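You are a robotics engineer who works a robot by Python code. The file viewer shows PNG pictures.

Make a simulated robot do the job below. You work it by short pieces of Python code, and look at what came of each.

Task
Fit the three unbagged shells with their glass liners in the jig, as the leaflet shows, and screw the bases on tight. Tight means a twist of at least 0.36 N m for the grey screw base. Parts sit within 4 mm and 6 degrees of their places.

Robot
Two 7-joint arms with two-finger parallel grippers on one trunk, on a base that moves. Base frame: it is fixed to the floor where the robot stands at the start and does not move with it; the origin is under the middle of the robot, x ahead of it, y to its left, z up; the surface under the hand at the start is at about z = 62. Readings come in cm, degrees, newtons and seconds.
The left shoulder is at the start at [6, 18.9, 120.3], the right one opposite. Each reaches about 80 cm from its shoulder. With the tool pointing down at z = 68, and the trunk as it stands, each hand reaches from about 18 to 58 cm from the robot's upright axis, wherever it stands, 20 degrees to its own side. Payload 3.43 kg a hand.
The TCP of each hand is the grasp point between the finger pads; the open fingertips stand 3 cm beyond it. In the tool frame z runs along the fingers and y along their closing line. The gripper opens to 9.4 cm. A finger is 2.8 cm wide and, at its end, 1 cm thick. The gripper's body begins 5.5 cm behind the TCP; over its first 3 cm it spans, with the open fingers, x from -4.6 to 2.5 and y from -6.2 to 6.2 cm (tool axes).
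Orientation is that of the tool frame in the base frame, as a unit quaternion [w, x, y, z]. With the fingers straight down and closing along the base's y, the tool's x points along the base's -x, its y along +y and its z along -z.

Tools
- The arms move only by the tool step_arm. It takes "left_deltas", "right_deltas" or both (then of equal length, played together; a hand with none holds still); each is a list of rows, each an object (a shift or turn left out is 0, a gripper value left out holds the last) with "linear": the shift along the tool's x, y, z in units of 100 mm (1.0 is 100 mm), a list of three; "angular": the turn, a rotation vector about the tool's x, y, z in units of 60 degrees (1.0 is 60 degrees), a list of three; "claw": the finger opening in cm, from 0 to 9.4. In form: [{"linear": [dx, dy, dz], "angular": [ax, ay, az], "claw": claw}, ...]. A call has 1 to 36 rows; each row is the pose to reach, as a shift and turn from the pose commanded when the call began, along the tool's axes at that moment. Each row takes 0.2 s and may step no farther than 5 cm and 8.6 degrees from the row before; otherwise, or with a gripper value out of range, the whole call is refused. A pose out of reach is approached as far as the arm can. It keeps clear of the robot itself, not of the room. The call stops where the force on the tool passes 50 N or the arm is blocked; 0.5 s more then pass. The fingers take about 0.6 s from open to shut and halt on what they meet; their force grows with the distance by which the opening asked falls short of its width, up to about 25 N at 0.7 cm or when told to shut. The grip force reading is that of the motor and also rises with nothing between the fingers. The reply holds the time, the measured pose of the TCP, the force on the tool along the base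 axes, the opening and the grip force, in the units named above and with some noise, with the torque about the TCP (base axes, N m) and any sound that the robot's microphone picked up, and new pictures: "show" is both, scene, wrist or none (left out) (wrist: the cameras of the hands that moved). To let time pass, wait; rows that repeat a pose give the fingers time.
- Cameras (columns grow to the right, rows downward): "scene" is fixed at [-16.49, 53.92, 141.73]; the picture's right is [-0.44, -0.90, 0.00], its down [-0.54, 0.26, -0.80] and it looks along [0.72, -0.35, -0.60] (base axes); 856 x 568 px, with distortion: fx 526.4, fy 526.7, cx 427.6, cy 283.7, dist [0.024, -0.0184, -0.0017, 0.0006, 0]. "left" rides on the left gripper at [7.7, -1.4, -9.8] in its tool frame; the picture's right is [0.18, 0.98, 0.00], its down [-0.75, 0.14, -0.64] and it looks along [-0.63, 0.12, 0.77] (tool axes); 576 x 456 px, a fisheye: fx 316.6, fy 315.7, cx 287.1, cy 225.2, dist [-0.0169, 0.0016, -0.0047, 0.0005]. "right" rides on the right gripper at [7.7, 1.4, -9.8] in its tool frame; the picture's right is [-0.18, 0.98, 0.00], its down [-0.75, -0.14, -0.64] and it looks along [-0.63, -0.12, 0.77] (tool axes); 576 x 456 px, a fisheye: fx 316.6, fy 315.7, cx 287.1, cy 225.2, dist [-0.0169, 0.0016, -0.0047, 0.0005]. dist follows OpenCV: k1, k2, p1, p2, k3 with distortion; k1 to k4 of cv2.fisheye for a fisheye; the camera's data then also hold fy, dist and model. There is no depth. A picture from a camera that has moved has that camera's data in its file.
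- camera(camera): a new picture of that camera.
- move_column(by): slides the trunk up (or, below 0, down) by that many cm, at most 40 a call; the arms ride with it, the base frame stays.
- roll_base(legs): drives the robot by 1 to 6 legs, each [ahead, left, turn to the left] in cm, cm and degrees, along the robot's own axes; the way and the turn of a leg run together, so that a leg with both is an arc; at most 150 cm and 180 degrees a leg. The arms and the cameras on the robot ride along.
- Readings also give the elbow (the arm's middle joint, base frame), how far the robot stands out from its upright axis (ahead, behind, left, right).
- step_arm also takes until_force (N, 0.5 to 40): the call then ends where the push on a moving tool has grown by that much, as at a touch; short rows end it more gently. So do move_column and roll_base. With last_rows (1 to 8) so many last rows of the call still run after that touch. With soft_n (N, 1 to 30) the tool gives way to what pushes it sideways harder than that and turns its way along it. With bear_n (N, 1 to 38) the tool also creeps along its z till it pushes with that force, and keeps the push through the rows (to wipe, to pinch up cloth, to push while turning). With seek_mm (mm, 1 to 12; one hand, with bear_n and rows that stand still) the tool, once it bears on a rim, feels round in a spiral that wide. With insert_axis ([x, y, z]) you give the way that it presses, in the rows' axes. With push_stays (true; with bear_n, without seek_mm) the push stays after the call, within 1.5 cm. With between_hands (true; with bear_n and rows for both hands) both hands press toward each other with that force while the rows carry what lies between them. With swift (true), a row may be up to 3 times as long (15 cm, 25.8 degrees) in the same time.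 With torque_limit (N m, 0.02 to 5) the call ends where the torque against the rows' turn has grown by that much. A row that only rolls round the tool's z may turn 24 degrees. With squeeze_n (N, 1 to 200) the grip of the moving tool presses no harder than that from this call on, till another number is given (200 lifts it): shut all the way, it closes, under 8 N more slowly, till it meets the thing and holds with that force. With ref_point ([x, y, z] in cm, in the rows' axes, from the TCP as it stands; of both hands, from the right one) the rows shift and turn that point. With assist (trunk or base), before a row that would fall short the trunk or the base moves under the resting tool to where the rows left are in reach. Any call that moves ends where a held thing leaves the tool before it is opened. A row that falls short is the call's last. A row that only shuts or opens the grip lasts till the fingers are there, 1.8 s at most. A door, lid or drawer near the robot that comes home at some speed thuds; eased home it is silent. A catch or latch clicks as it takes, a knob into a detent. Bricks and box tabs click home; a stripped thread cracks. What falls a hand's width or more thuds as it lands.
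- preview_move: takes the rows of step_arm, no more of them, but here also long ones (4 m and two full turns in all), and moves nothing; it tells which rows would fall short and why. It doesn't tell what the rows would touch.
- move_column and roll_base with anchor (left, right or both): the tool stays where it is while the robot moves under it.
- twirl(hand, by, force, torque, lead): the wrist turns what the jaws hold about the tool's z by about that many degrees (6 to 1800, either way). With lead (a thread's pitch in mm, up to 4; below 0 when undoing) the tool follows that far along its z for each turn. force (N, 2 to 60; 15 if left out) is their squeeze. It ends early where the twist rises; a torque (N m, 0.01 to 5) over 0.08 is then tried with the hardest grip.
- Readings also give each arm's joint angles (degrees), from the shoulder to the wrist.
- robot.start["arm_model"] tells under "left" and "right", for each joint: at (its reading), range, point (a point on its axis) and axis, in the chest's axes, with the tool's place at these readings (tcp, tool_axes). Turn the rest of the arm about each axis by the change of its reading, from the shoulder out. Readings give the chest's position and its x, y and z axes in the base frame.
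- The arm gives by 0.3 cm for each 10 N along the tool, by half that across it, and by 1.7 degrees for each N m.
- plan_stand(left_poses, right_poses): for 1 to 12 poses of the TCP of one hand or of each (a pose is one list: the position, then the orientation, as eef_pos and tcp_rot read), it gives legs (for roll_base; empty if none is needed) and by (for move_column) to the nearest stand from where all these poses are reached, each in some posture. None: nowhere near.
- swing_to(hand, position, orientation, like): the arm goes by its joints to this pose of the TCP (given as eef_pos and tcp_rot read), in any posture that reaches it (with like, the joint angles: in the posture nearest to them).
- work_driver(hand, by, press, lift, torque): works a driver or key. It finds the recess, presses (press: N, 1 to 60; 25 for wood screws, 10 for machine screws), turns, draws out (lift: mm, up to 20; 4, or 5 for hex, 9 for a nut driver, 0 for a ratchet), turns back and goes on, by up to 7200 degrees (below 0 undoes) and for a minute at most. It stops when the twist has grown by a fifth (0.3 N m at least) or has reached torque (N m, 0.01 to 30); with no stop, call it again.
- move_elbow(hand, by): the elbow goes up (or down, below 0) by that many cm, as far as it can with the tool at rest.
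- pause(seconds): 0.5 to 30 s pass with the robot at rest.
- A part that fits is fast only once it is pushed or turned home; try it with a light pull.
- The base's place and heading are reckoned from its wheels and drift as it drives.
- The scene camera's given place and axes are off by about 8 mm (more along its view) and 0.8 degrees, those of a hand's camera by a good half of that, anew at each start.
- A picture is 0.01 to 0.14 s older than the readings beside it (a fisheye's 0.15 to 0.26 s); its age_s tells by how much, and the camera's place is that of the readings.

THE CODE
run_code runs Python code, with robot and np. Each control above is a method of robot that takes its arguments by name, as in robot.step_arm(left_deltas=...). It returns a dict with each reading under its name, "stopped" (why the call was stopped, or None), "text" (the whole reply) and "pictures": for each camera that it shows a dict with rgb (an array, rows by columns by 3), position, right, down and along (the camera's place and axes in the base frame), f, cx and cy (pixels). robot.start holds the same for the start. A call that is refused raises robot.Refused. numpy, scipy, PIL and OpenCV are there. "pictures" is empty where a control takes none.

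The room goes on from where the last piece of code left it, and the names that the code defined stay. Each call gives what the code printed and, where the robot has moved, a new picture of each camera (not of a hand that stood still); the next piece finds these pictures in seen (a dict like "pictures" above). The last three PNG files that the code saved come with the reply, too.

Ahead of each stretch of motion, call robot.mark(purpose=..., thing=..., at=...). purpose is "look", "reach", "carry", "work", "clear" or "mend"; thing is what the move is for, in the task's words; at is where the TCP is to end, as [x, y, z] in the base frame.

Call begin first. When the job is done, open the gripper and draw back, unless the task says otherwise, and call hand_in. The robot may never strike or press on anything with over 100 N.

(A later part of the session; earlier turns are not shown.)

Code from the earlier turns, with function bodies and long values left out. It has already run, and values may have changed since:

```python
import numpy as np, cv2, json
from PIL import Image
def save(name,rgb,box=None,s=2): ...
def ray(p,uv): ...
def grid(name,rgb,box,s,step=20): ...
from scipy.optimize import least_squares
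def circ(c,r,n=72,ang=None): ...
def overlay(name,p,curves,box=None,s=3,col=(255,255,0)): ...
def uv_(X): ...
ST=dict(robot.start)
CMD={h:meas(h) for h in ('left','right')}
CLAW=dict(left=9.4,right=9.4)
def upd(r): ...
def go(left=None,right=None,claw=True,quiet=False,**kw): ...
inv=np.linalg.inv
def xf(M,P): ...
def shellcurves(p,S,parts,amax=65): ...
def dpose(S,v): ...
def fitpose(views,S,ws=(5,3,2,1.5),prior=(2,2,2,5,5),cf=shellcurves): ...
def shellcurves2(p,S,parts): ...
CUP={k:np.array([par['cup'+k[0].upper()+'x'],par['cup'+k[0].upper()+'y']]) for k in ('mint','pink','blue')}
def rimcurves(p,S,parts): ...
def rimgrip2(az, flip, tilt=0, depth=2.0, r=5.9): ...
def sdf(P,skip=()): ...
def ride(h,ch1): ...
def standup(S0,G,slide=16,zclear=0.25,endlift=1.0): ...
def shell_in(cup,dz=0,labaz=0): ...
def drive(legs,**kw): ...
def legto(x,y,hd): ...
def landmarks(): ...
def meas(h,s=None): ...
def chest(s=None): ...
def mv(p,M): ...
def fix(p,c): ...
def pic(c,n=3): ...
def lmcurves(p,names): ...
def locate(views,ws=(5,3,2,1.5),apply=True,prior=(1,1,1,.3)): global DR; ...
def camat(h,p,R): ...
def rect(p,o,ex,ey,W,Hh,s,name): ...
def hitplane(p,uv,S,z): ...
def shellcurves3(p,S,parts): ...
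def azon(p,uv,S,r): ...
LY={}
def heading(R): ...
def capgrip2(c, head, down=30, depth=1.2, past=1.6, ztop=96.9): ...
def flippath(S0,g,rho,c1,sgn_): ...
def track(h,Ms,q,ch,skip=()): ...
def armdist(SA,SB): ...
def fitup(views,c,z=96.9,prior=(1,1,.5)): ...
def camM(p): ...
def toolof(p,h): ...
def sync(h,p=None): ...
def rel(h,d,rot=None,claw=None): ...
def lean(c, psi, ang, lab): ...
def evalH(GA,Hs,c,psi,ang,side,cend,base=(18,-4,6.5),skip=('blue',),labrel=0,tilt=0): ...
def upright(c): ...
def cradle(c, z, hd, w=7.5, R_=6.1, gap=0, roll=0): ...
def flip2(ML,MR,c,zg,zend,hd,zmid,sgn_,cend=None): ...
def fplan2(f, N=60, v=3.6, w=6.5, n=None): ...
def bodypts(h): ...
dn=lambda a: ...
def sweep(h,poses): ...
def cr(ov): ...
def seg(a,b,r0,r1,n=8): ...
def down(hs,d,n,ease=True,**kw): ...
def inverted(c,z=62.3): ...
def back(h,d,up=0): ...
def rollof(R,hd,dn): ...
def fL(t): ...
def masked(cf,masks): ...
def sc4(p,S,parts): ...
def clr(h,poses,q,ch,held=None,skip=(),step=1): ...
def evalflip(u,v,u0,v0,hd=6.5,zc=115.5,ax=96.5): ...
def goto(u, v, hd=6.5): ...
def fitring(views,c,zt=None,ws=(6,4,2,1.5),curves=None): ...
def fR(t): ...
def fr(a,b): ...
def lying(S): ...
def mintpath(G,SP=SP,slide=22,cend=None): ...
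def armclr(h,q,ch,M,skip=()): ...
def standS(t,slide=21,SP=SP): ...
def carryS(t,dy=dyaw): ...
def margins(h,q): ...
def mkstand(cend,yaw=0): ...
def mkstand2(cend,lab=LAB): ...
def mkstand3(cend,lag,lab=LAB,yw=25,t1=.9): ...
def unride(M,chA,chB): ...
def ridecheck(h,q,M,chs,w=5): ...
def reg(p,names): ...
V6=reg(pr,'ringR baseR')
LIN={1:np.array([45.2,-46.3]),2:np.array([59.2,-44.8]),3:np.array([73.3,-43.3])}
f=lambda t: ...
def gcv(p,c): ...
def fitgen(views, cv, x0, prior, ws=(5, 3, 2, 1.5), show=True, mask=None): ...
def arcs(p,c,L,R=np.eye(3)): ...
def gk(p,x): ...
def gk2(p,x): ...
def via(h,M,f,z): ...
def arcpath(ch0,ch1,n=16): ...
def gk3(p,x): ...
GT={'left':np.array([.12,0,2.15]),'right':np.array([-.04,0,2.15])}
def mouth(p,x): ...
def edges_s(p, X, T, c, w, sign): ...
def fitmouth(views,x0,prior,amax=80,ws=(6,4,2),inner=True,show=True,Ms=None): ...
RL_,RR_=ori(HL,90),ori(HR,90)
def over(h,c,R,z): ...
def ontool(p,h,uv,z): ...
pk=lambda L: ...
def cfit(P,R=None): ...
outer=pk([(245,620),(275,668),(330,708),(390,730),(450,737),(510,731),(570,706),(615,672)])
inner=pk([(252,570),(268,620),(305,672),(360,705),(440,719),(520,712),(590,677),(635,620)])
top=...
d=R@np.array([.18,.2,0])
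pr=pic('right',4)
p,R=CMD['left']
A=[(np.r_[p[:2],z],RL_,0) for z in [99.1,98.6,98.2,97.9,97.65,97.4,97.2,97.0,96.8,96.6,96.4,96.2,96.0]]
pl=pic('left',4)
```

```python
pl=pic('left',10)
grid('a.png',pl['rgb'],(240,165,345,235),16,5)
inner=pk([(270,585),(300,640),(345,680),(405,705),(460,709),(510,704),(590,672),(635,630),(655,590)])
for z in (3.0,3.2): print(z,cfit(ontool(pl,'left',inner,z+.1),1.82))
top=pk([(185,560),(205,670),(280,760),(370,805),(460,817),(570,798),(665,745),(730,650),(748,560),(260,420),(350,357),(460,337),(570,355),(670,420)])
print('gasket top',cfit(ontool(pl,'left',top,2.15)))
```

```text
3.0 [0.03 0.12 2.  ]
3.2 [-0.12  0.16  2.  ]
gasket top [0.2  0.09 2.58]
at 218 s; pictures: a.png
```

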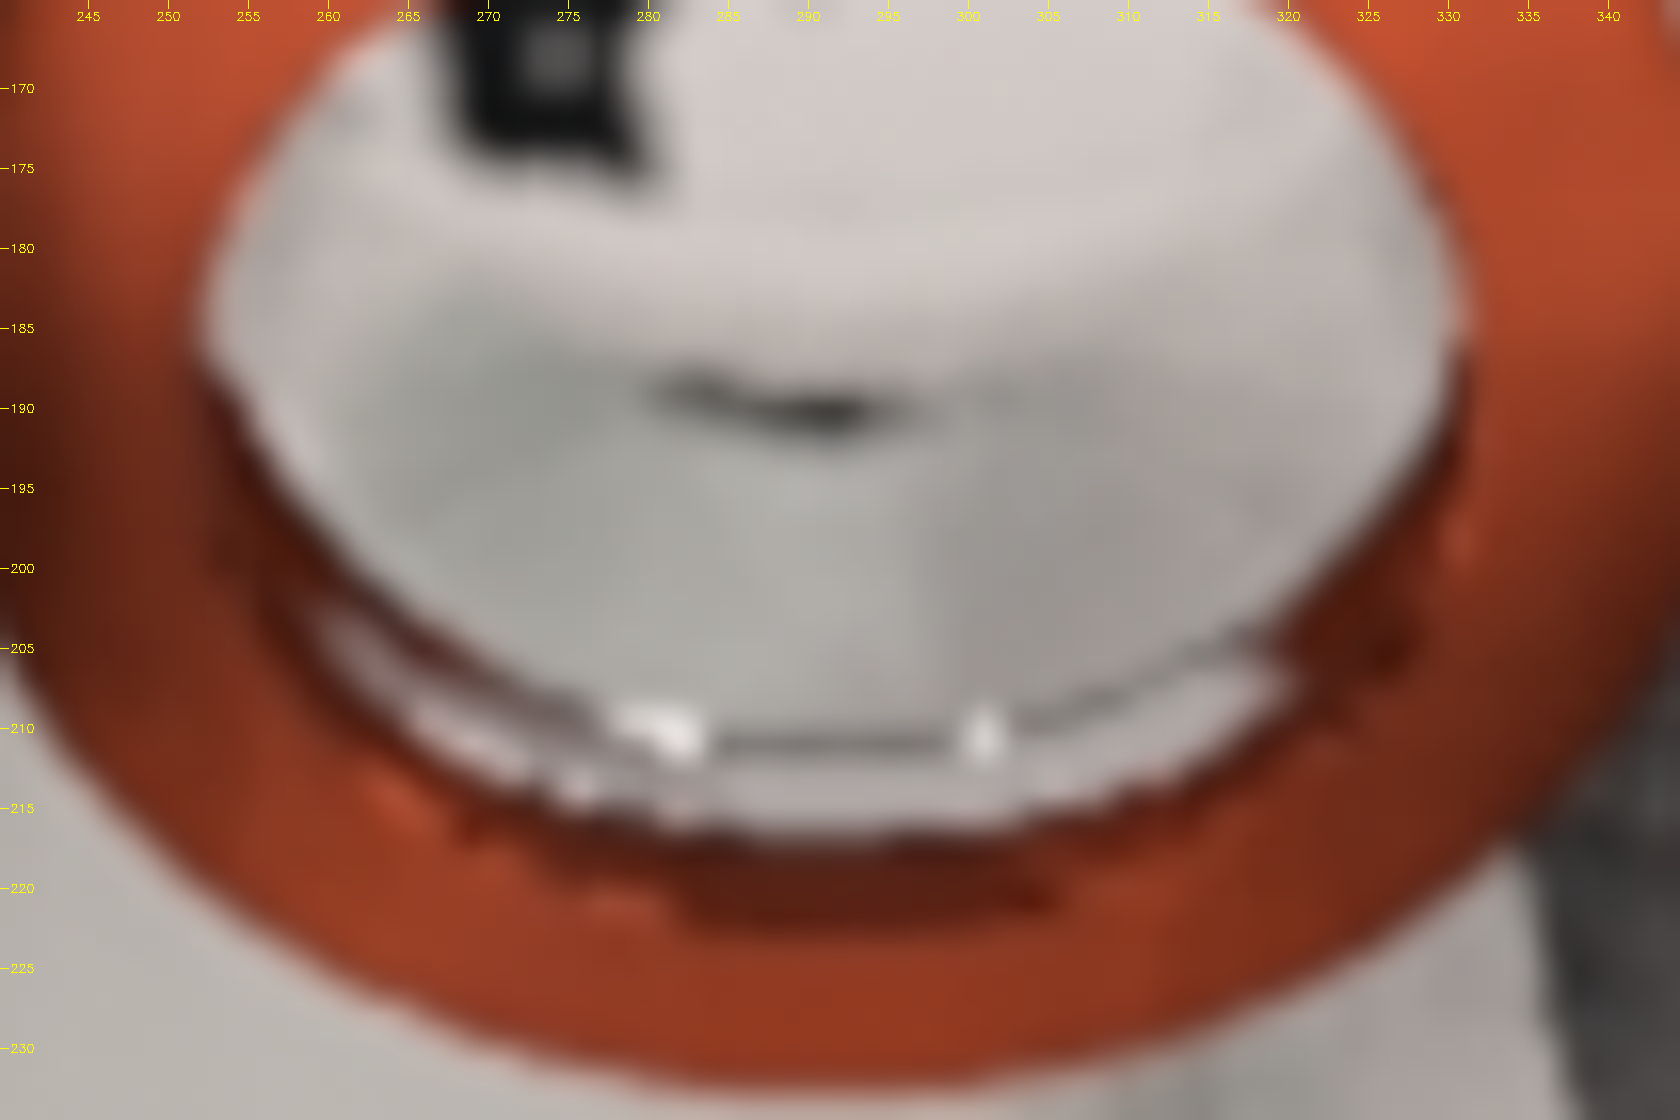

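```python
sync('left',pl);p,R=CMD['left']
r=go(left=[(p,R,0)]*2,bear_n=8,seek_mm=3)
pl=pic('left',4);save('a.png',pl['rgb'],(200,70,380,250),5)
```

```text
t 220.1 stopped: stopped in row 2 (left hand): it sank and bears again, or is held from two sides; the commanded pose is now the measured one
  left [72.34, -44.89, 96.64] F [0.1, 0.5, 0.7] T [0.01, 0.0, -0.04] w 5.02 g 23.9 q [-15.7, 79.9, -15.3, 79.0, -0.2, 36.1, 0.3]
  | left joints allow a turn about the tool's z of: [170.0, -170.0]
  | the left tool went since the first touch: [0.16, -0.07, -0.01]
  | heard: snap
  | stopped in row 2 (left hand): it sank and bears again, or is held from two sides; the commanded pose is now the measured one
at 220 s; pictures: scene, left, a.png
```

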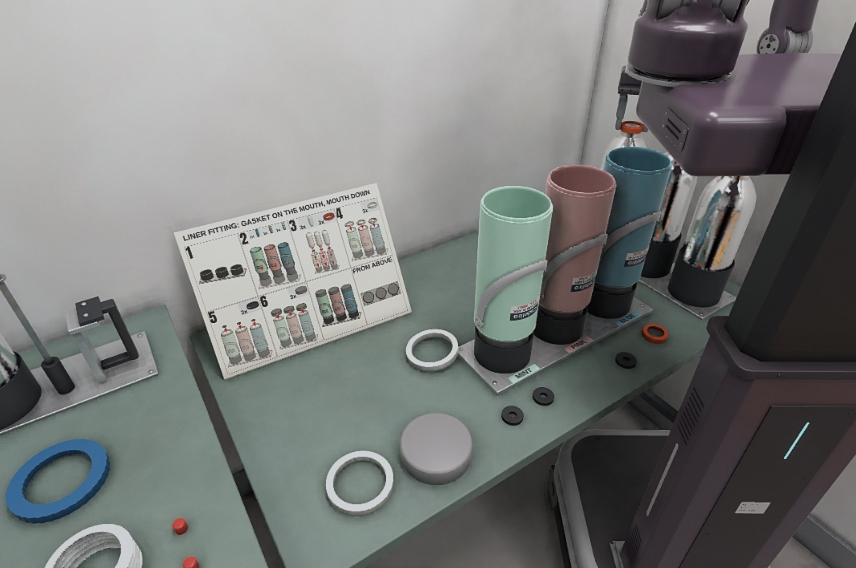

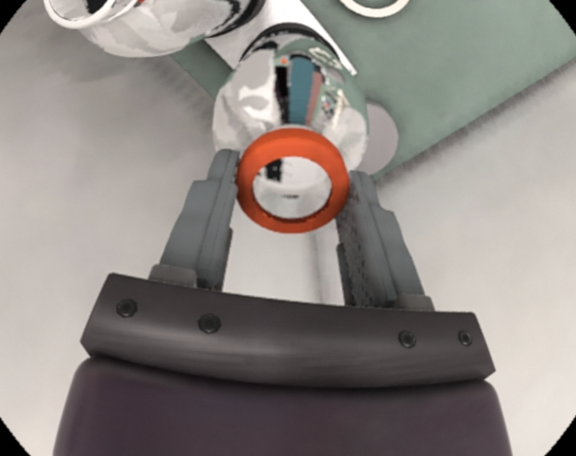

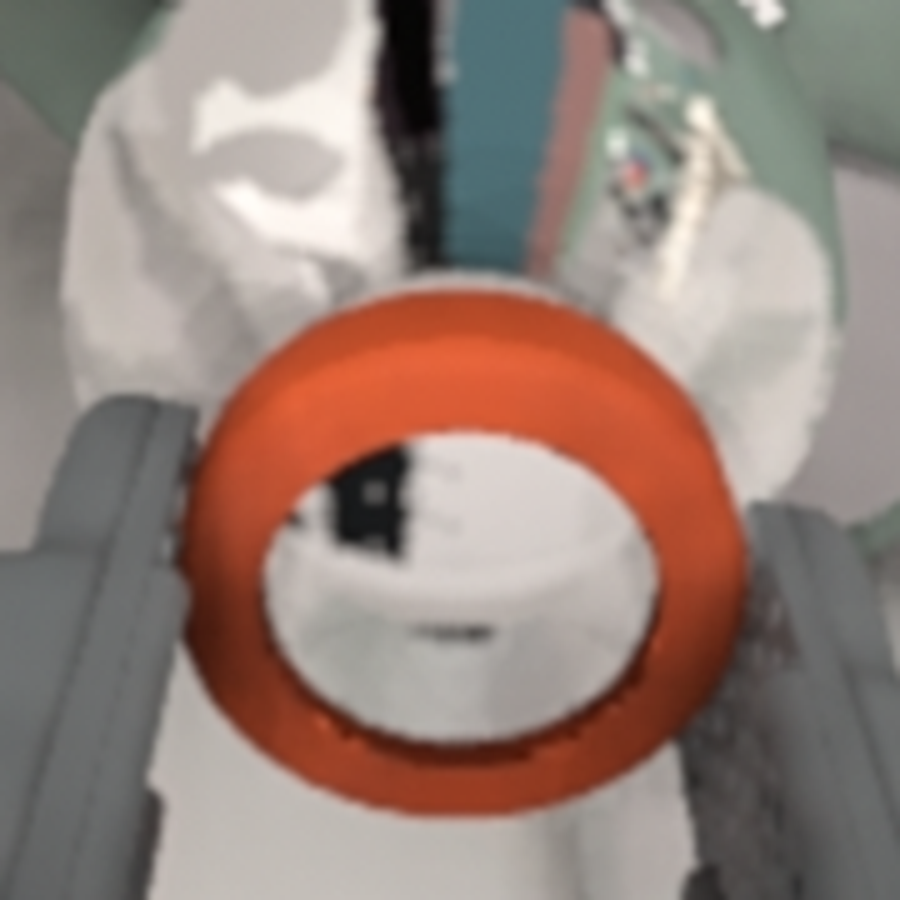

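```python
ps=pic('scene',16)
def profile(c,PR,n=40): return np.vstack([circ((*c,z),r,n) for z,r in PR])
def silh(p,c,PR):
    # silhouette of a surface of revolution given as (z,r) points
    o=p['position']-np.r_[c,0];a0=np.arctan2(o[1],o[0]);X=[];T=[];PR=np.array(PR,float)
    for (z0,r0),(z1,r1) in zip(PR[:-1],PR[1:]):
        k=(r1-r0)/(z1-z0)
        for f in np.linspace(.15,.85,max(2,int(abs(z1-z0)/.7))):
            z=z0+f*(z1-z0);r=r0+f*(r1-r0);q=(r+k*(o[2]-z))/np.hypot(o[0],o[1])
            if abs(q)<1:
                for s_ in (-1,1): a=a0+s_*np.arccos(q);X.append([c[0]+r*np.cos(a),c[1]+r*np.sin(a),z]);T.append([k*np.cos(a),k*np.sin(a),1])
    return np.array(X),np.array(T)
PR=[(94.3,2.2),(92.2,2.45),(91.6,2.7),(87,5.0),(85,5.35),(71,5.35)]
im=Image.fromarray(ps['rgb']).crop((598,112,658,172)).resize((1080,1080),Image.LANCZOS);a=np.clip((np.array(im).astype(float)-110)*2.2,0,255).astype(np.uint8);Image.fromarray(a).save('a.png')
overlay('b.png',ps,[silh(ps,LIN[3],PR)[0],silh(ps,LIN[1],PR)[0]],(590,110,790,320),5)
overlay('c.png',V6,[silh(V6,LIN[3],PR)[0]],(0,130,130,310),6)
```

```text
at 220 s; pictures: a.png, b.png, c.png
```

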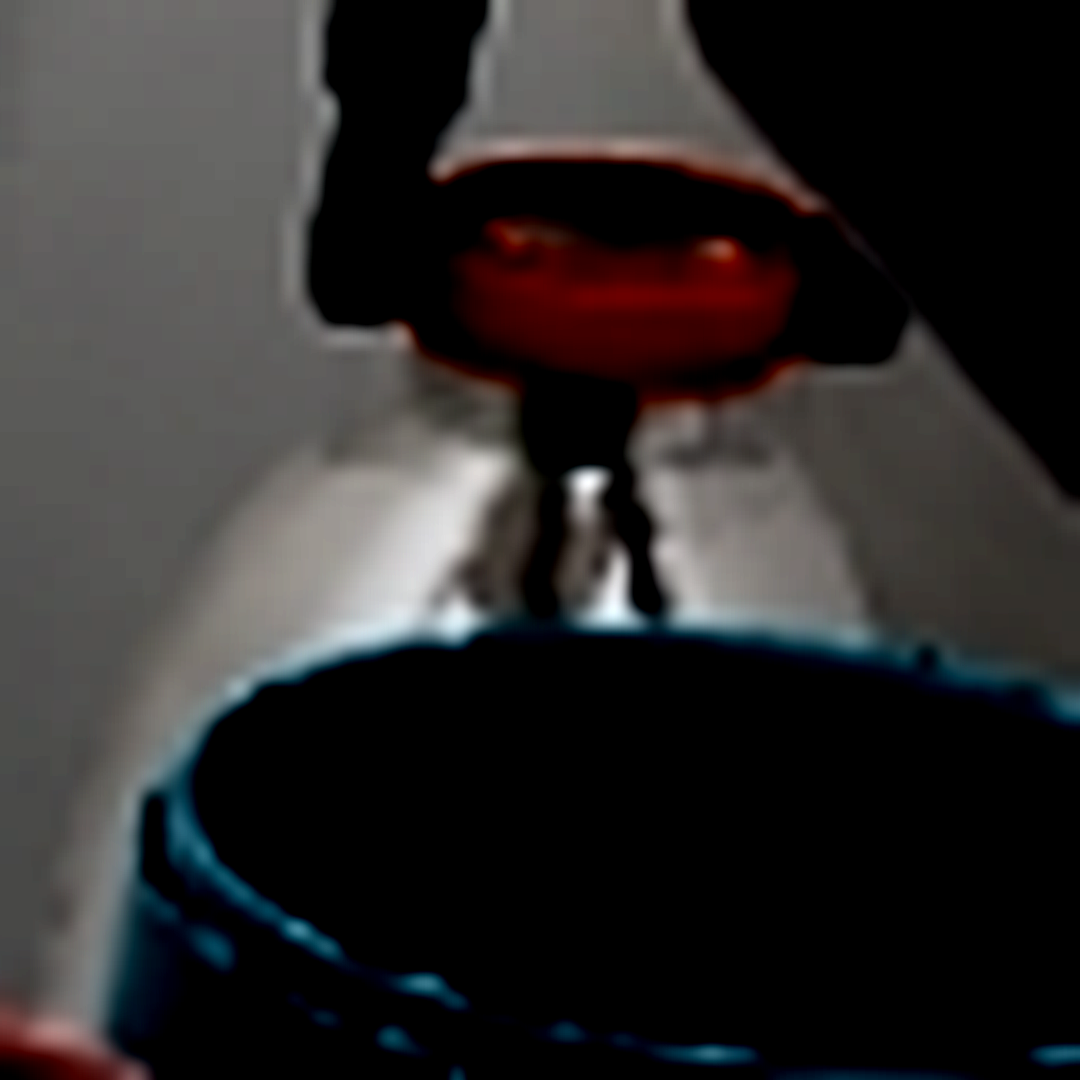

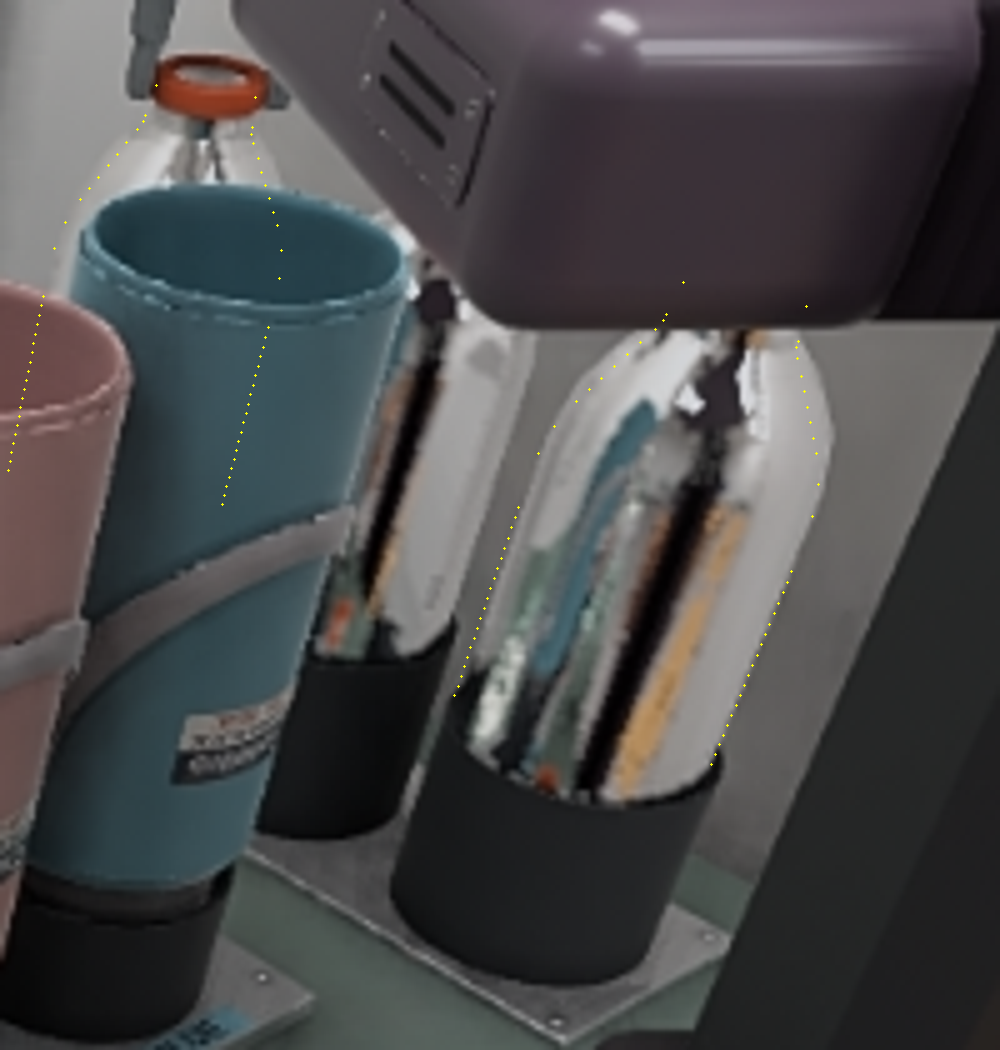

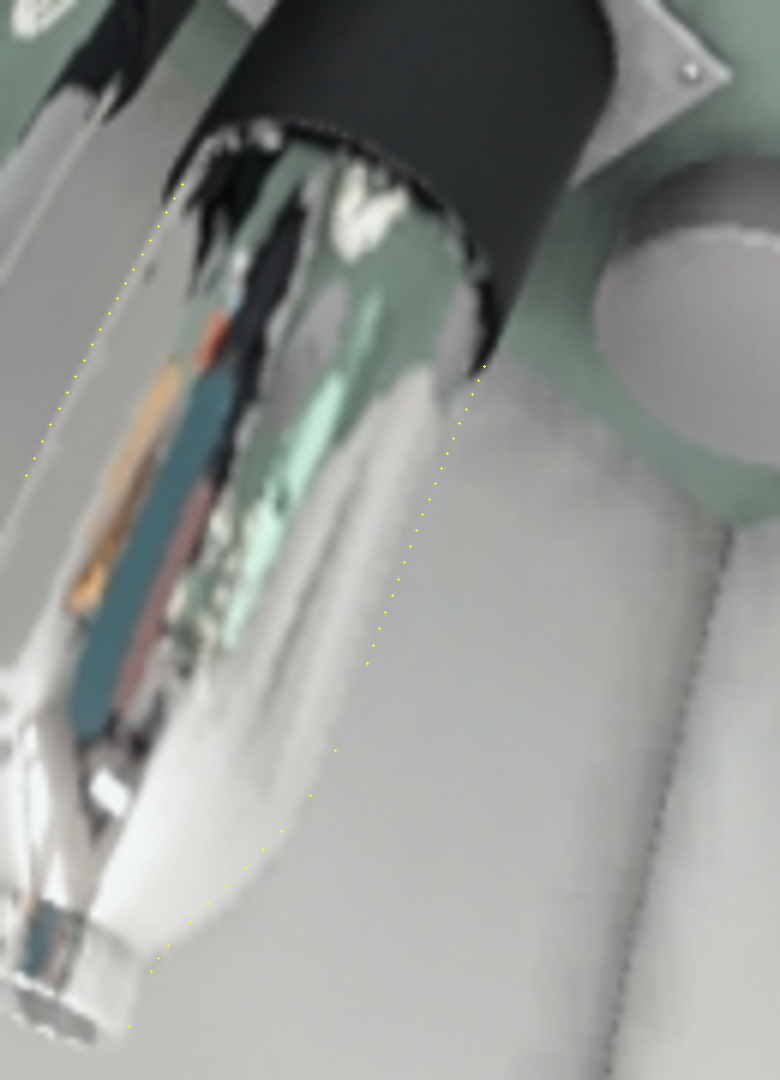

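```python
import inspect
S_=pic('scene',3);L_=pic('left',3);R_p=pic('right',3)
from PIL import Image
Image.fromarray(S_['rgb'].astype(np.uint8)).resize((1712,1136),Image.BICUBIC).save('s.png')
Image.fromarray(L_['rgb'].astype(np.uint8)).resize((1152,912),Image.BICUBIC).save('l.png')
Image.fromarray(R_p['rgb'].astype(np.uint8)).resize((1152,912),Image.BICUBIC).save('r.png')
print({k:v for k,v in ST.items() if k not in('text',)})
```

```text
{'stopped': 'stopped in row 2 (left hand): it sank and bears again, or is held from two sides; the commanded pose is now the measured one', 'clock': 220.1, 'left_eef_pos': [72.34, -44.89, 96.64], 'left_tcp_rot': [0.0, 0.375, 0.927, 0.0], 'left_wrist_force': [0.1, 0.5, 0.7], 'left_torque': [0.01, 0.0, -0.04], 'left_width': 5.02, 'left_grasp_force': 23.9, 'left_joint angles': [-15.7, 79.9, -15.3, 79.0, -0.2, 36.1, 0.3], 'left_elbow': [58.45, -31.75, 137.11], 'right_eef_pos': [45.74, -47.27, 96.59], 'right_tcp_rot': [0.0, 0.069, 0.998, 0.001], 'right_wrist_force': [-0.3, -0.8, -0.6], 'right_torque': [-0.22, -0.01, 0.01], 'right_width': 5.0, 'right_grasp_force': 25.3, 'right_joint angles': [-19.9, 44.5, 24.2, 117.6, -0.5, -6.3, -0.3], 'right_elbow': [45.13, -47.07, 144.7], 'trunk travel left (down, up)': [-87.8, 11.2], 'robot x, y, heading': [21.69, -23.21, -28.3], 'stands out': [59.8, 25.9, 27.0, 27.3], 'chest position': [21.91, -23.77, 130.55], 'chest axes': [[0.8785, -0.4777, -0.0025], [0.4777, 0.8785, 0.0001], [0.0022, -0.0012, 1.0]], 'pictures': {'scene': {'position': array([-16.49,  53.92, 141.73]), 'right': array([-0.4354, -0.9002,  0.    ]), 'down': array([-0.5419,  0.2621, -0.7985]), 'along': array([ 0.7189, -0.3477, -0.602 ]), 'f': 526.4, 'cx': 427.6, 'cy': 283.7, 'fy': 526.7, 'dist': array([ 0.024 , -0.0184, -0.0017,  0.0006,  0.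    ]), 'model': 'radial', 'age_s': 0.125, 'rgb': array([[[200, 198, 197],
        [200, 198, 197],
        [200, 199, 197],
        ...,
        [196, 194, 193],
        [196, 193, 192],
        [198, 194, 193]],

       [[200, 198, 198],
        [201, 200, 199],
        [200, 199, 198],
        ...,
        [197, 194, 192],
        [196, 193, 191],
        [197, 194, 192]],

       [[199, 198, 197],
        [200, 199, 198],
        [199, 198, 197],
        ...,
        [196, 193, 191],
        [195, 193, 191],
        [197, 195, 193]],

       ...,

       [[121, 135, 130],
        [120, 134, 129],
        [121, 135, 129],
        ...,
        [ 22,  22,  23],
        [ 25,  25,  25],
        [ 25,  25,  25]],

       [[120, 133, 129],
        [120, 134, 129],
        [122, 136, 130],
        ...,
        [ 24,  24,  25],
        [ 26,  25,  26],
        [ 24,  24,  24]],

       [[122, 135, 130],
        [121, 134, 129],
        [121, 136, 130],
        ...,
        [ 24,  25,  25],
        [ 26,  25,  26],
        [ 23,  22,  23]]], shape=(568, 856, 3), dtype=uint8)}, 'right': {'position': array([ 30.29, -33.82, 116.89]), 'right': array([1.829e-01, 9.831e-01, 9.000e-04]), 'down': array([ 0.7543, -0.1409,  0.6412]), 'along': array([ 0.6306, -0.1165, -0.7673]), 'f': 316.6, 'cx': 287.1, 'cy': 225.2, 'fy': 315.7, 'dist': array([-0.0169,  0.0016, -0.0047,  0.0005]), 'model': 'fisheye', 'age_s': 0.247, 'rgb': array([[[0, 0, 0],
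        [0, 0, 0],
        [0, 0, 0],
        ...,
        [0, 0, 0],
        [2, 1, 0],
        [0, 0, 0]],

       [[0, 0, 0],
        [1, 1, 0],
        [0, 0, 0],
        ...,
        [1, 1, 0],
        [0, 0, 0],
        [0, 0, 0]],

       [[0, 0, 0],
        [0, 0, 0],
        [0, 0, 0],
        ...,
        [0, 0, 0],
        [0, 1, 0],
        [0, 0, 1]],

       ...,

       [[2, 1, 1],
        [1, 0, 1],
        [1, 0, 0],
        ...,
        [1, 1, 0],
        [0, 0, 0],
        [0, 1, 0]],

       [[1, 0, 1],
        [1, 0, 1],
        [0, 0, 0],
        ...,
        [1, 1, 0],
        [1, 0, 0],
        [1, 1, 0]],

       [[0, 0, 1],
        [1, 0, 1],
        [0, 0, 0],
        ...,
        [1, 1, 0],
        [1, 1, 0],
        [0, 0, 0]]], shape=(456, 576, 3), dtype=uint8)}, 'left': {'position': array([ 34.43,  29.34, 110.64]), 'right': array([-1.839e-01,  9.829e-01, -1.000e-04]), 'down': array([0.753 , 0.1408, 0.6428]), 'along': array([ 0.6318,  0.1182, -0.7661]), 'f': 316.6, 'cx': 287.1, 'cy': 225.2, 'fy': 315.7, 'dist': array([-0.0169,  0.0016, -0.0047,  0.0005]), 'model': 'fisheye', 'age_s': 0.243, 'rgb': array([[[0, 0, 0],
        [0, 0, 0],
        [0, 1, 1],
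        ...,
        [0, 0, 0],
        [0, 0, 1],
        [0, 0, 0]],

       [[0, 0, 0],
        [1, 1, 0],
        [0, 0, 0],
        ...,
        [1, 1, 1],
        [0, 0, 0],
        [1, 0, 0]],

       [[0, 0, 0],
        [1, 0, 0],
        [0, 0, 0],
        ...,
        [0, 0, 0],
        [0, 0, 0],
        [0, 0, 0]],

       ...,

       [[0, 0, 0],
        [2, 1, 1],
        [0, 0, 0],
        ...,
        [2, 2, 2],
        [0, 0, 0],
        [2, 1, 1]],

       [[2, 1, 1],
        [0, 0, 0],
        [1, 0, 1],
        ...,
        [1, 1, 2],
        [0, 0, 0],
        [0, 0, 0]],

       [[0, 0, 0],
        [0, 0, 0],
        [0, 0, 0],
        ...,
        [1, 1, 1],
        [1, 0, 1],
        [2, 0, 0]]], shape=(456, 576, 3), dtype=uint8)}}, 'arm_model': {'left': {'at': [18.36, 23.8, 25.63, 98.67, 0.02, 31.87, -18.38], 'range': [[-129.0, 129.0], [-18.0, 155.0], [-26.0, 95.0], [2.0, 147.0], [-164.0, 164.0], [-115.0, 55.0], [-172.0, 172.0]], 'point': [[5.83, 18.89, -9.95], [5.82, 18.9, 0.05], [11.88, 20.91, 14.58], [25.45, 25.42, 22.29], [32.6, 27.79, 16.79], [41.84, 30.85, 1.18], [41.86, 30.85, -5.82]], 'axis': [[-0.0015, 0.0001, 1.0], [-0.315, 0.9491, -0.0006], [-0.315, 0.9491, -0.0006], [-0.315, 0.9491, -0.0006], [-0.5027, -0.1663, 0.8483], [-0.3153, 0.949, -0.0008], [-0.0019, 0.0002, 1.0]], 'slides': [False, False, False, False, False, False, False], 'tcp': [41.88, 30.85, -19.32], 'tool_axes': [[-1.0, 0.0001, -0.0019], [0.0001, 1.0, -0.0002], [0.0019, -0.0002, -1.0]]}, 'right': {'at': [27.26, 17.36, 15.54, 109.05, 0.01, 38.03, -27.27], 'range': [[-129.0, 129.0], [-18.0, 155.0], [-26.0, 95.0], [2.0, 147.0], [-164.0, 164.0], [-115.0, 55.0], [-172.0, 172.0]], 'point': [[5.83, -18.87, -9.95], [5.82, -18.87, 0.05], [10.01, -21.04, 15.21], [20.24, -26.32, 26.67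], [27.42, -30.02, 22.01], [37.52, -35.21, 7.54], [37.53, -35.21, 0.54]], 'axis': [[0.0015, -0.0001, -1.0], [0.458, 0.8889, 0.0006], [0.458, 0.8889, 0.0006], [0.458, 0.8889, 0.0006], [0.5491, -0.2824, -0.7866], [0.4582, 0.8889, 0.0007], [0.0019, -0.0001, -1.0]], 'slides': [False, False, False, False, False, False, False], 'tcp': [37.56, -35.21, -12.96], 'tool_axes': [[-1.0, 0.0, -0.0019], [0.0, 1.0, -0.0001], [0.0019, -0.0001, -1.0]]}}, "left joints allow a turn about the tool's z of": [170.0, -170.0], 'left_mean force': [0.73, -0.11, 5.17], 'right_mean force': [0.12, -0.48, -1.34], "right joints allow a turn about the tool's z of": [170.0, -330.0], 'heard': 'snap', 'stopped in row 7 (left hand)': "the force on the tool changed by as much as was asked; the commanded pose now lies on the row's line, as far along as the tool got", 'stopped in row 5 (left hand)': "the force on the tool changed by as much as was asked; the commanded pose now lies on the row's line, as far along as the tool got", 'stopped in row 8 (right hand)': "the force on the tool changed by as much as was asked; the commanded pose now lies on the row's line, as far along as the tool got", 'stopped in row 19 (right hand)': "the force on the tool changed by as much as was asked; the commanded pose now lies on the row's line, as far along as the tool got", 'stopped in row 14 (right hand)': 'the held thing left the tool; the commanded pose is now the measured one', 'stopped in row 5 (right hand)': "the force on the tool changed by as much as was asked; the commanded pose now lies on the row's line, as far along as the tool got", 'stopped in row 9 (right hand)': "the force on the tool changed by as much as was asked; the commanded pose now lies on the row's line, as far along as the tool got", 'stopped in row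 9 (left hand)': "the force on the tool changed by as much as was asked; the commanded pose now lies on the row's line, as far along as the tool got", 'the left tool went since the first touch': [0.16, -0.07, -0.01], 'stopped in row 2 (left hand)': 'it sank and bears again, or is held from two sides; the commanded pose is now the measured one'}
at 220 s; pictures: s.png, l.png, r.png
```

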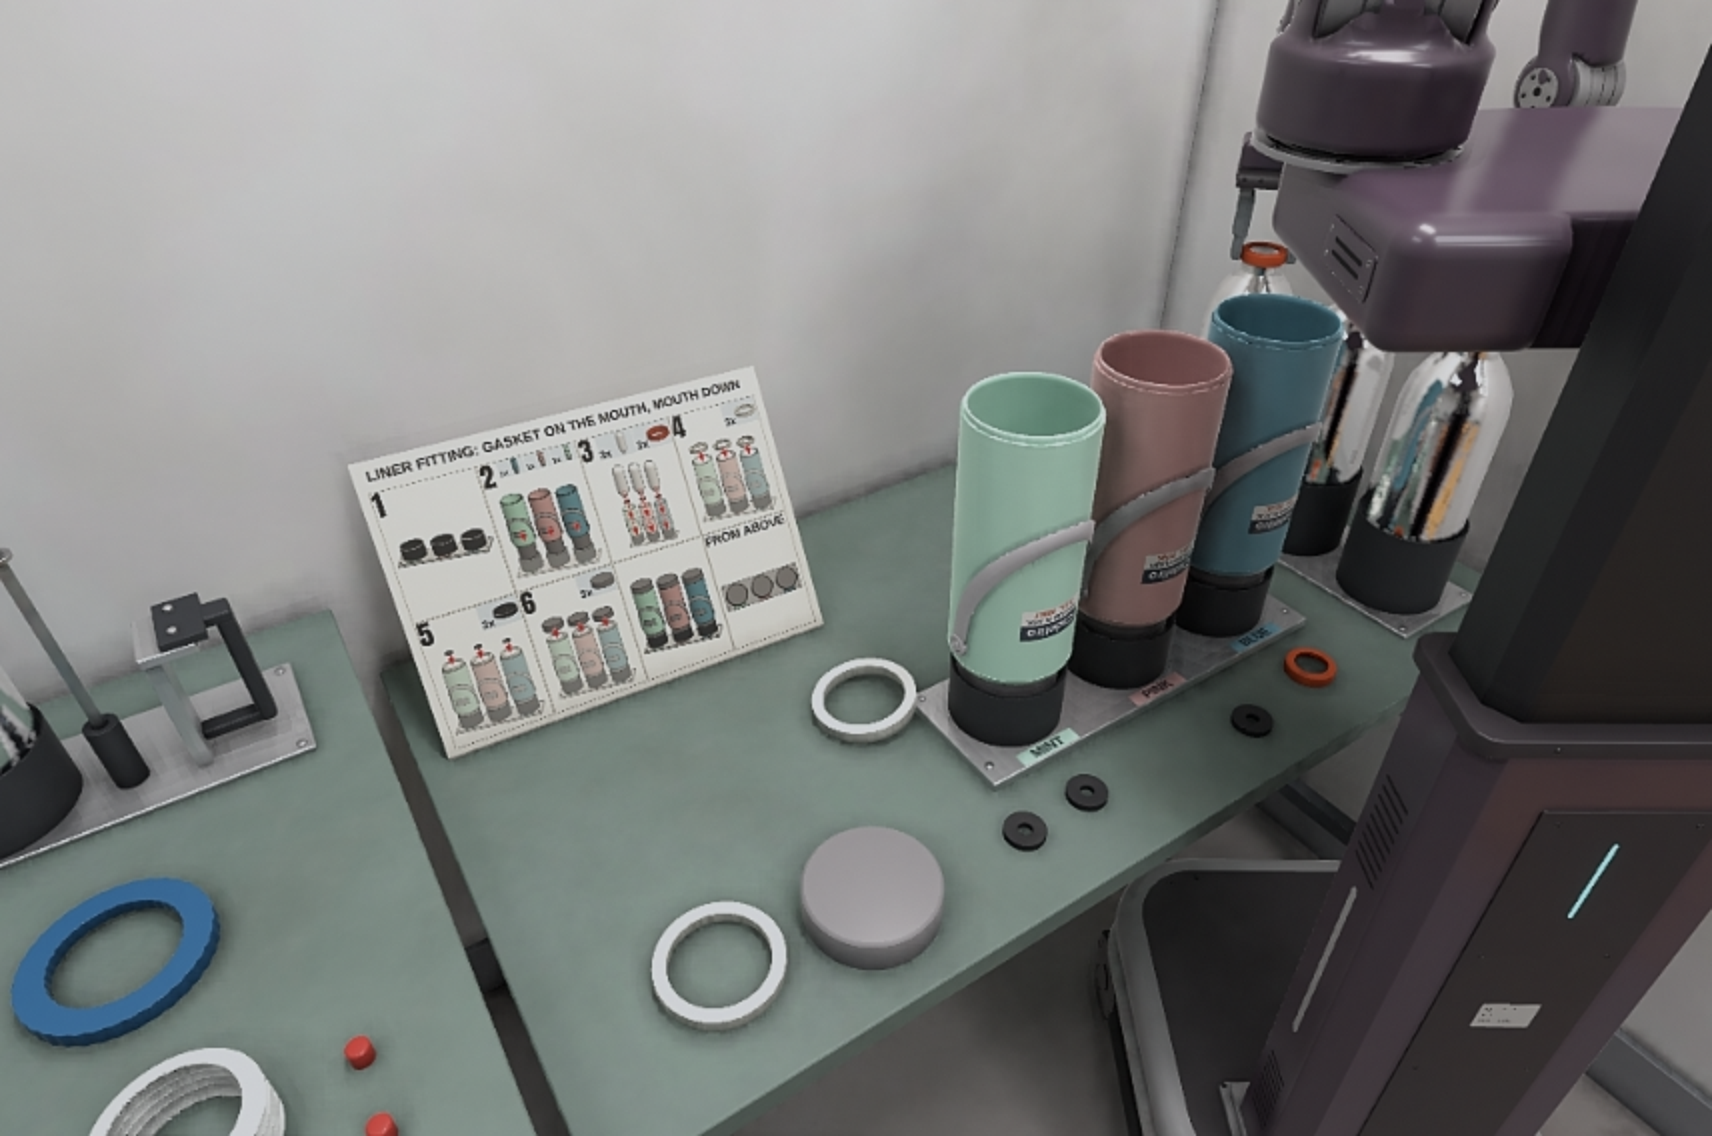

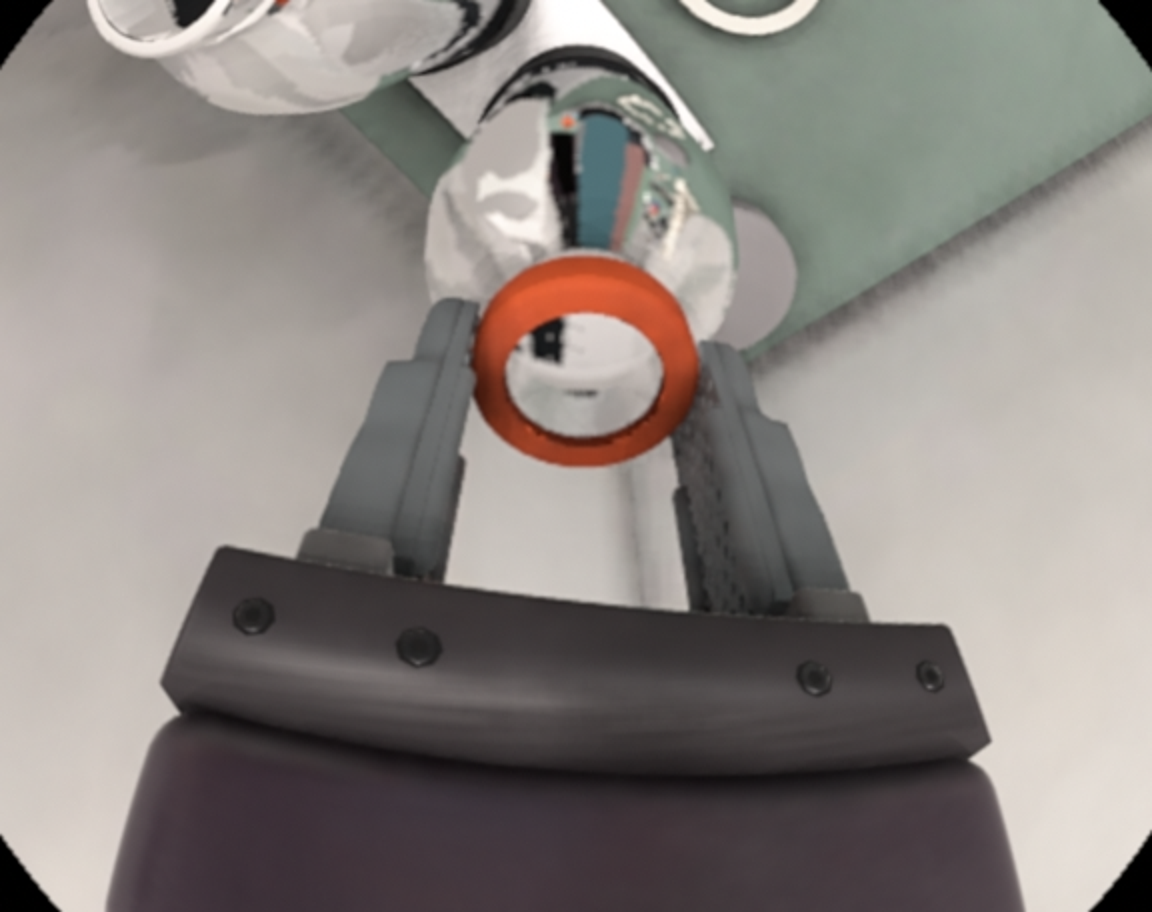

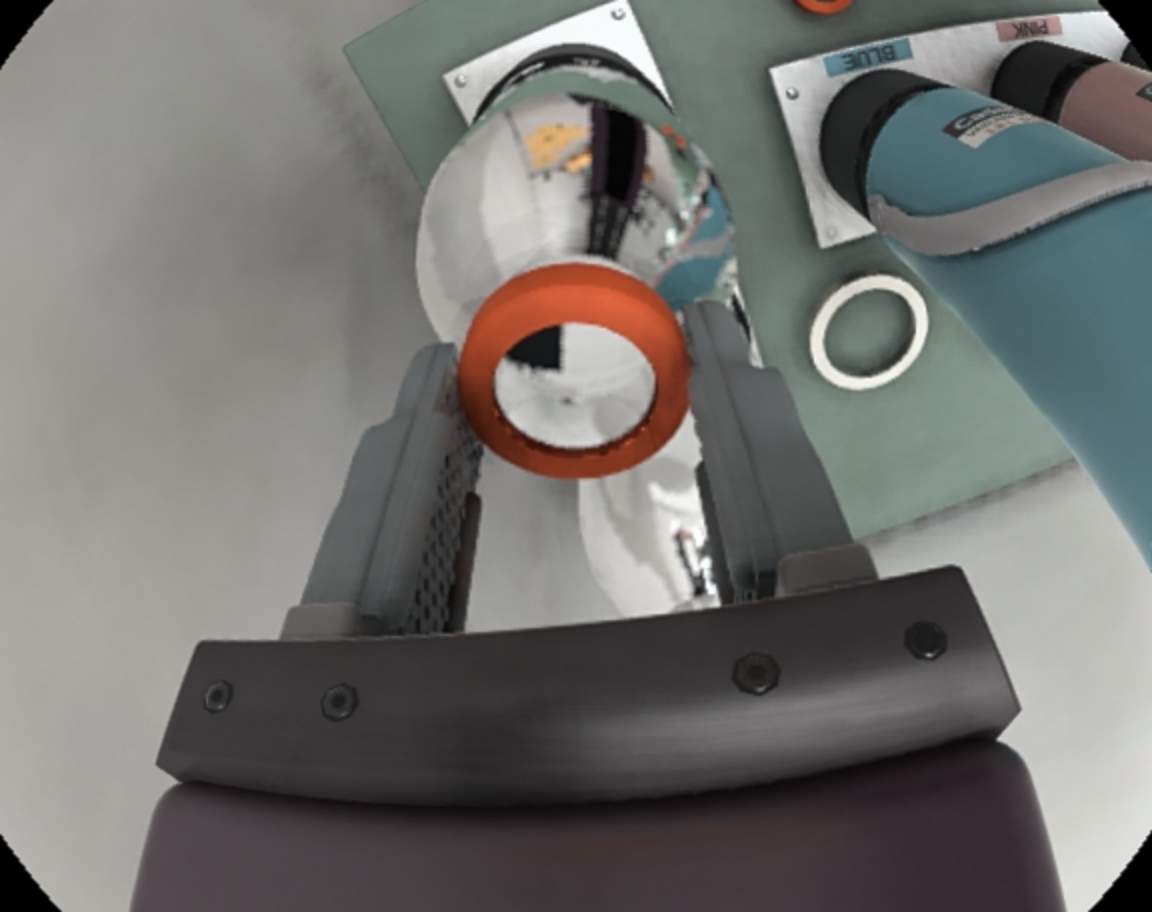

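```python
sync('left');sync('right');CLAW['left']=CLAW['right']=0
print(CMD)
robot.mark(purpose='work',thing='orange gasket (light pull to try it)',at=[45.74,-47.27,97.2])
r0=robot.pause(seconds=.5);upd(r0);print(r0['right_mean force'],r0['left_mean force'])
p,R=CMD['right']
r=go(right=[(p+[0,0,z],R,0) for z in (.15,.35,.55,.6,.6,.6,.6,.6)],claw=False)
print(r['right_mean force'],r.get('heard'))
```

```text
{'left': (array([ 72.9438345, -43.6085436,  96.64     ]), array([[-0.73185615,  0.68145916,  0.        ],
       [ 0.68145916,  0.73185615,  0.        ],
       [ 0.        ,  0.        , -1.        ]])), 'right': (array([ 46.39401914, -46.49501272,  96.59      ]), array([[-9.92927946e-01,  1.18718508e-01,  9.98617920e-05],
       [ 1.18718470e-01,  9.92925948e-01,  1.99673783e-03],
       [ 1.37894373e-04,  1.99447223e-03, -9.99998002e-01]]))}
[0.1, -0.72, -1.13] [-0.26, 0.07, 0.33]
t 222.3 stopped: None
  right [45.76, -47.25, 97.12] F [0.5, -1.2, -4.6] T [-0.24, -0.04, 0.01] w 5.0 g 24.9 q [-20.0, 43.5, 24.0, 118.1, -0.4, -5.8, -0.2]
  | right joints allow a turn about the tool's z of: [330.0, -330.0]
[-0.33, -1.1, -4.1] None
at 222 s; pictures: scene, right
```

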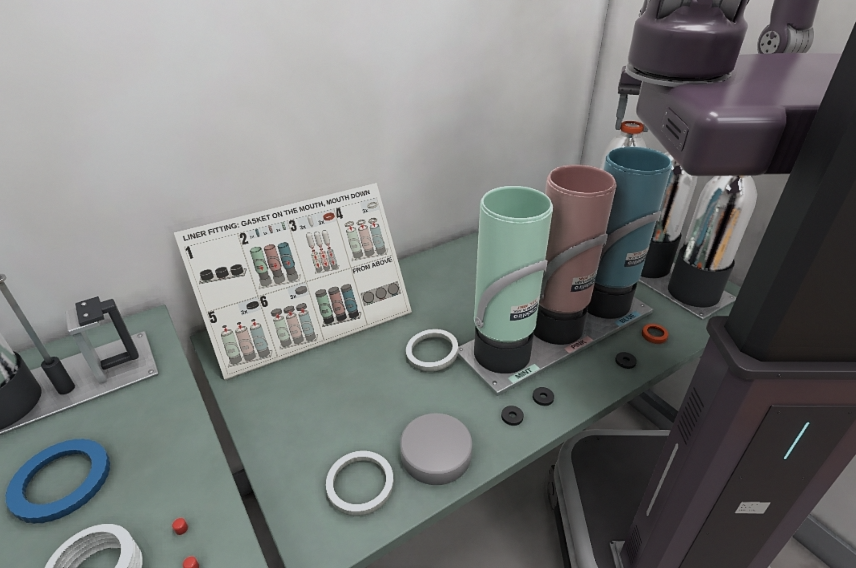

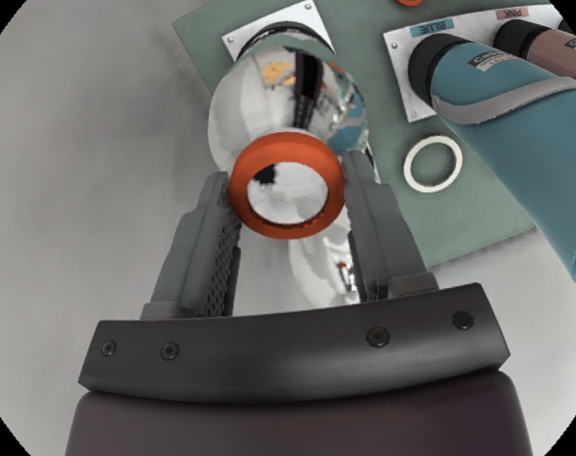

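```python
R2=pic('right',3)
a=R_p['rgb'].astype(float);b=R2['rgb'].astype(float)
box=(190,0,400,260)
def crop(x,s=3): return np.array(Image.fromarray(np.clip(x,0,255).astype(np.uint8)).crop(box).resize(((box[2]-box[0])*s,(box[3]-box[1])*s),Image.BICUBIC))
Image.fromarray(np.hstack([crop(a),crop(b),crop(128+2*(b-a))])).save('d.png')
print(R_p['position'],R2['position'])
```

```text
[ 38.64047296 -44.092721   106.18626934] [ 38.7411492  -44.13089996 106.63627555]
at 222 s; pictures: d.png
```

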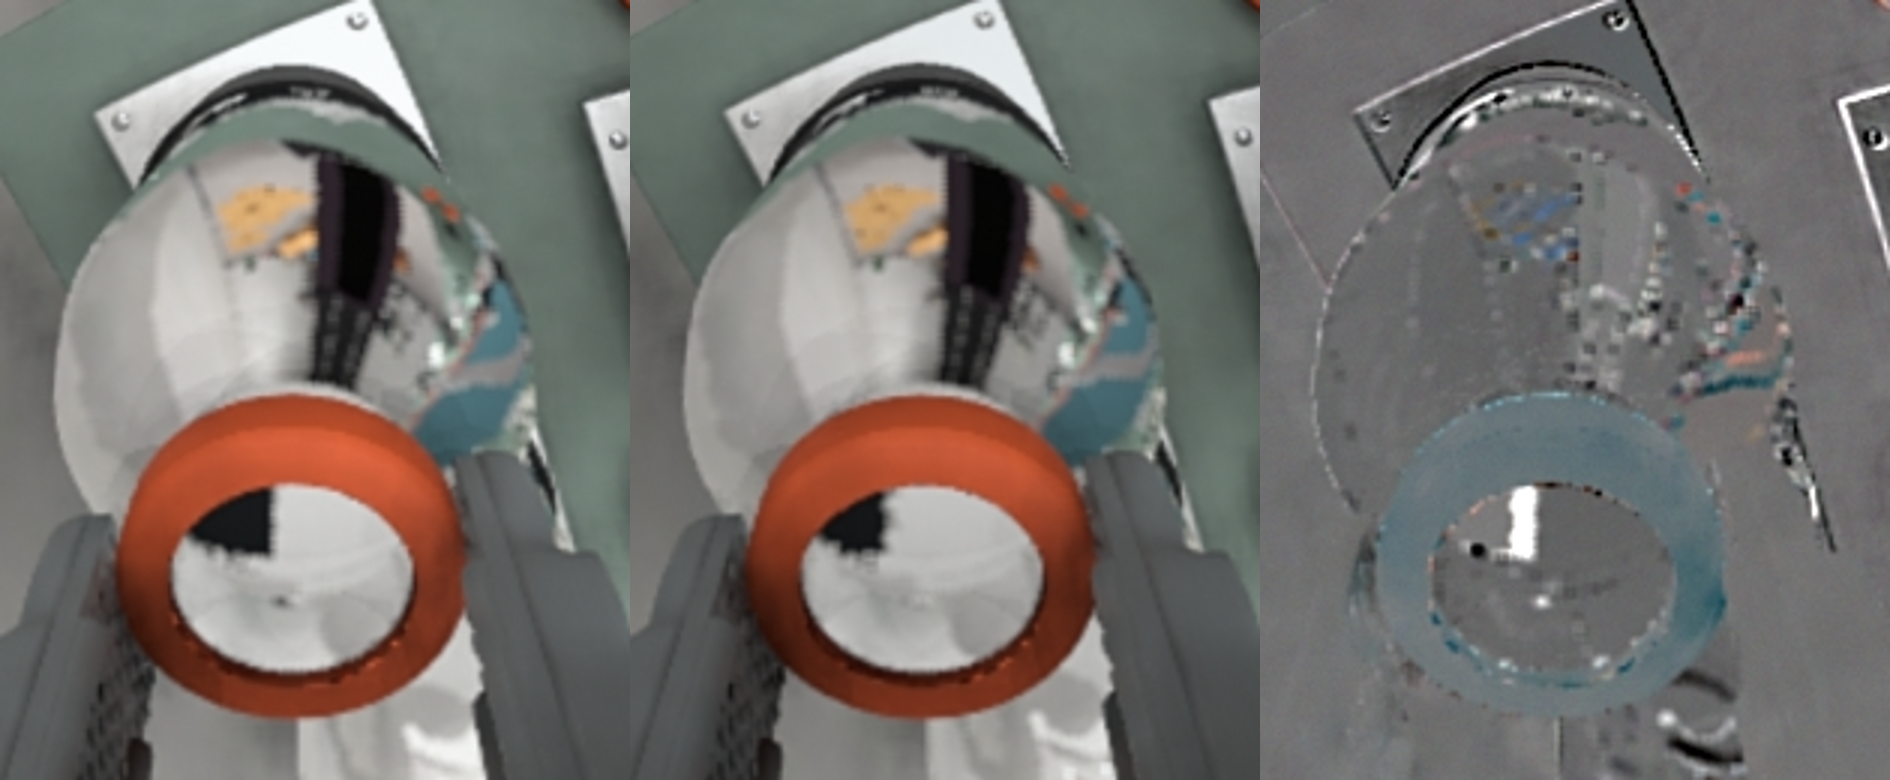

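```python
print(GT,LY,[uv_(np.r_[c,0]) for c in (CUP.values() if isinstance(CUP,dict) else CUP)],CUP,LIN)
```

```text
{'left': array([0.12, 0.  , 2.15]), 'right': array([-0.04,  0.  ,  2.15])} {} [array([48.7, -0.4]), array([ 48.7, -15.4]), array([ 48.7, -30.4])] {'mint': array([48.44700355,  5.14074334]), 'pink': array([50.12878586, -9.80017909]), 'blue': array([ 51.8124659 , -24.65461677])} {1: array([ 46.1 , -46.63]), 2: array([ 59.36, -45.  ]), 3: array([ 72.87, -43.52])}
at 222 s; pictures: none, as the robot has not moved
```

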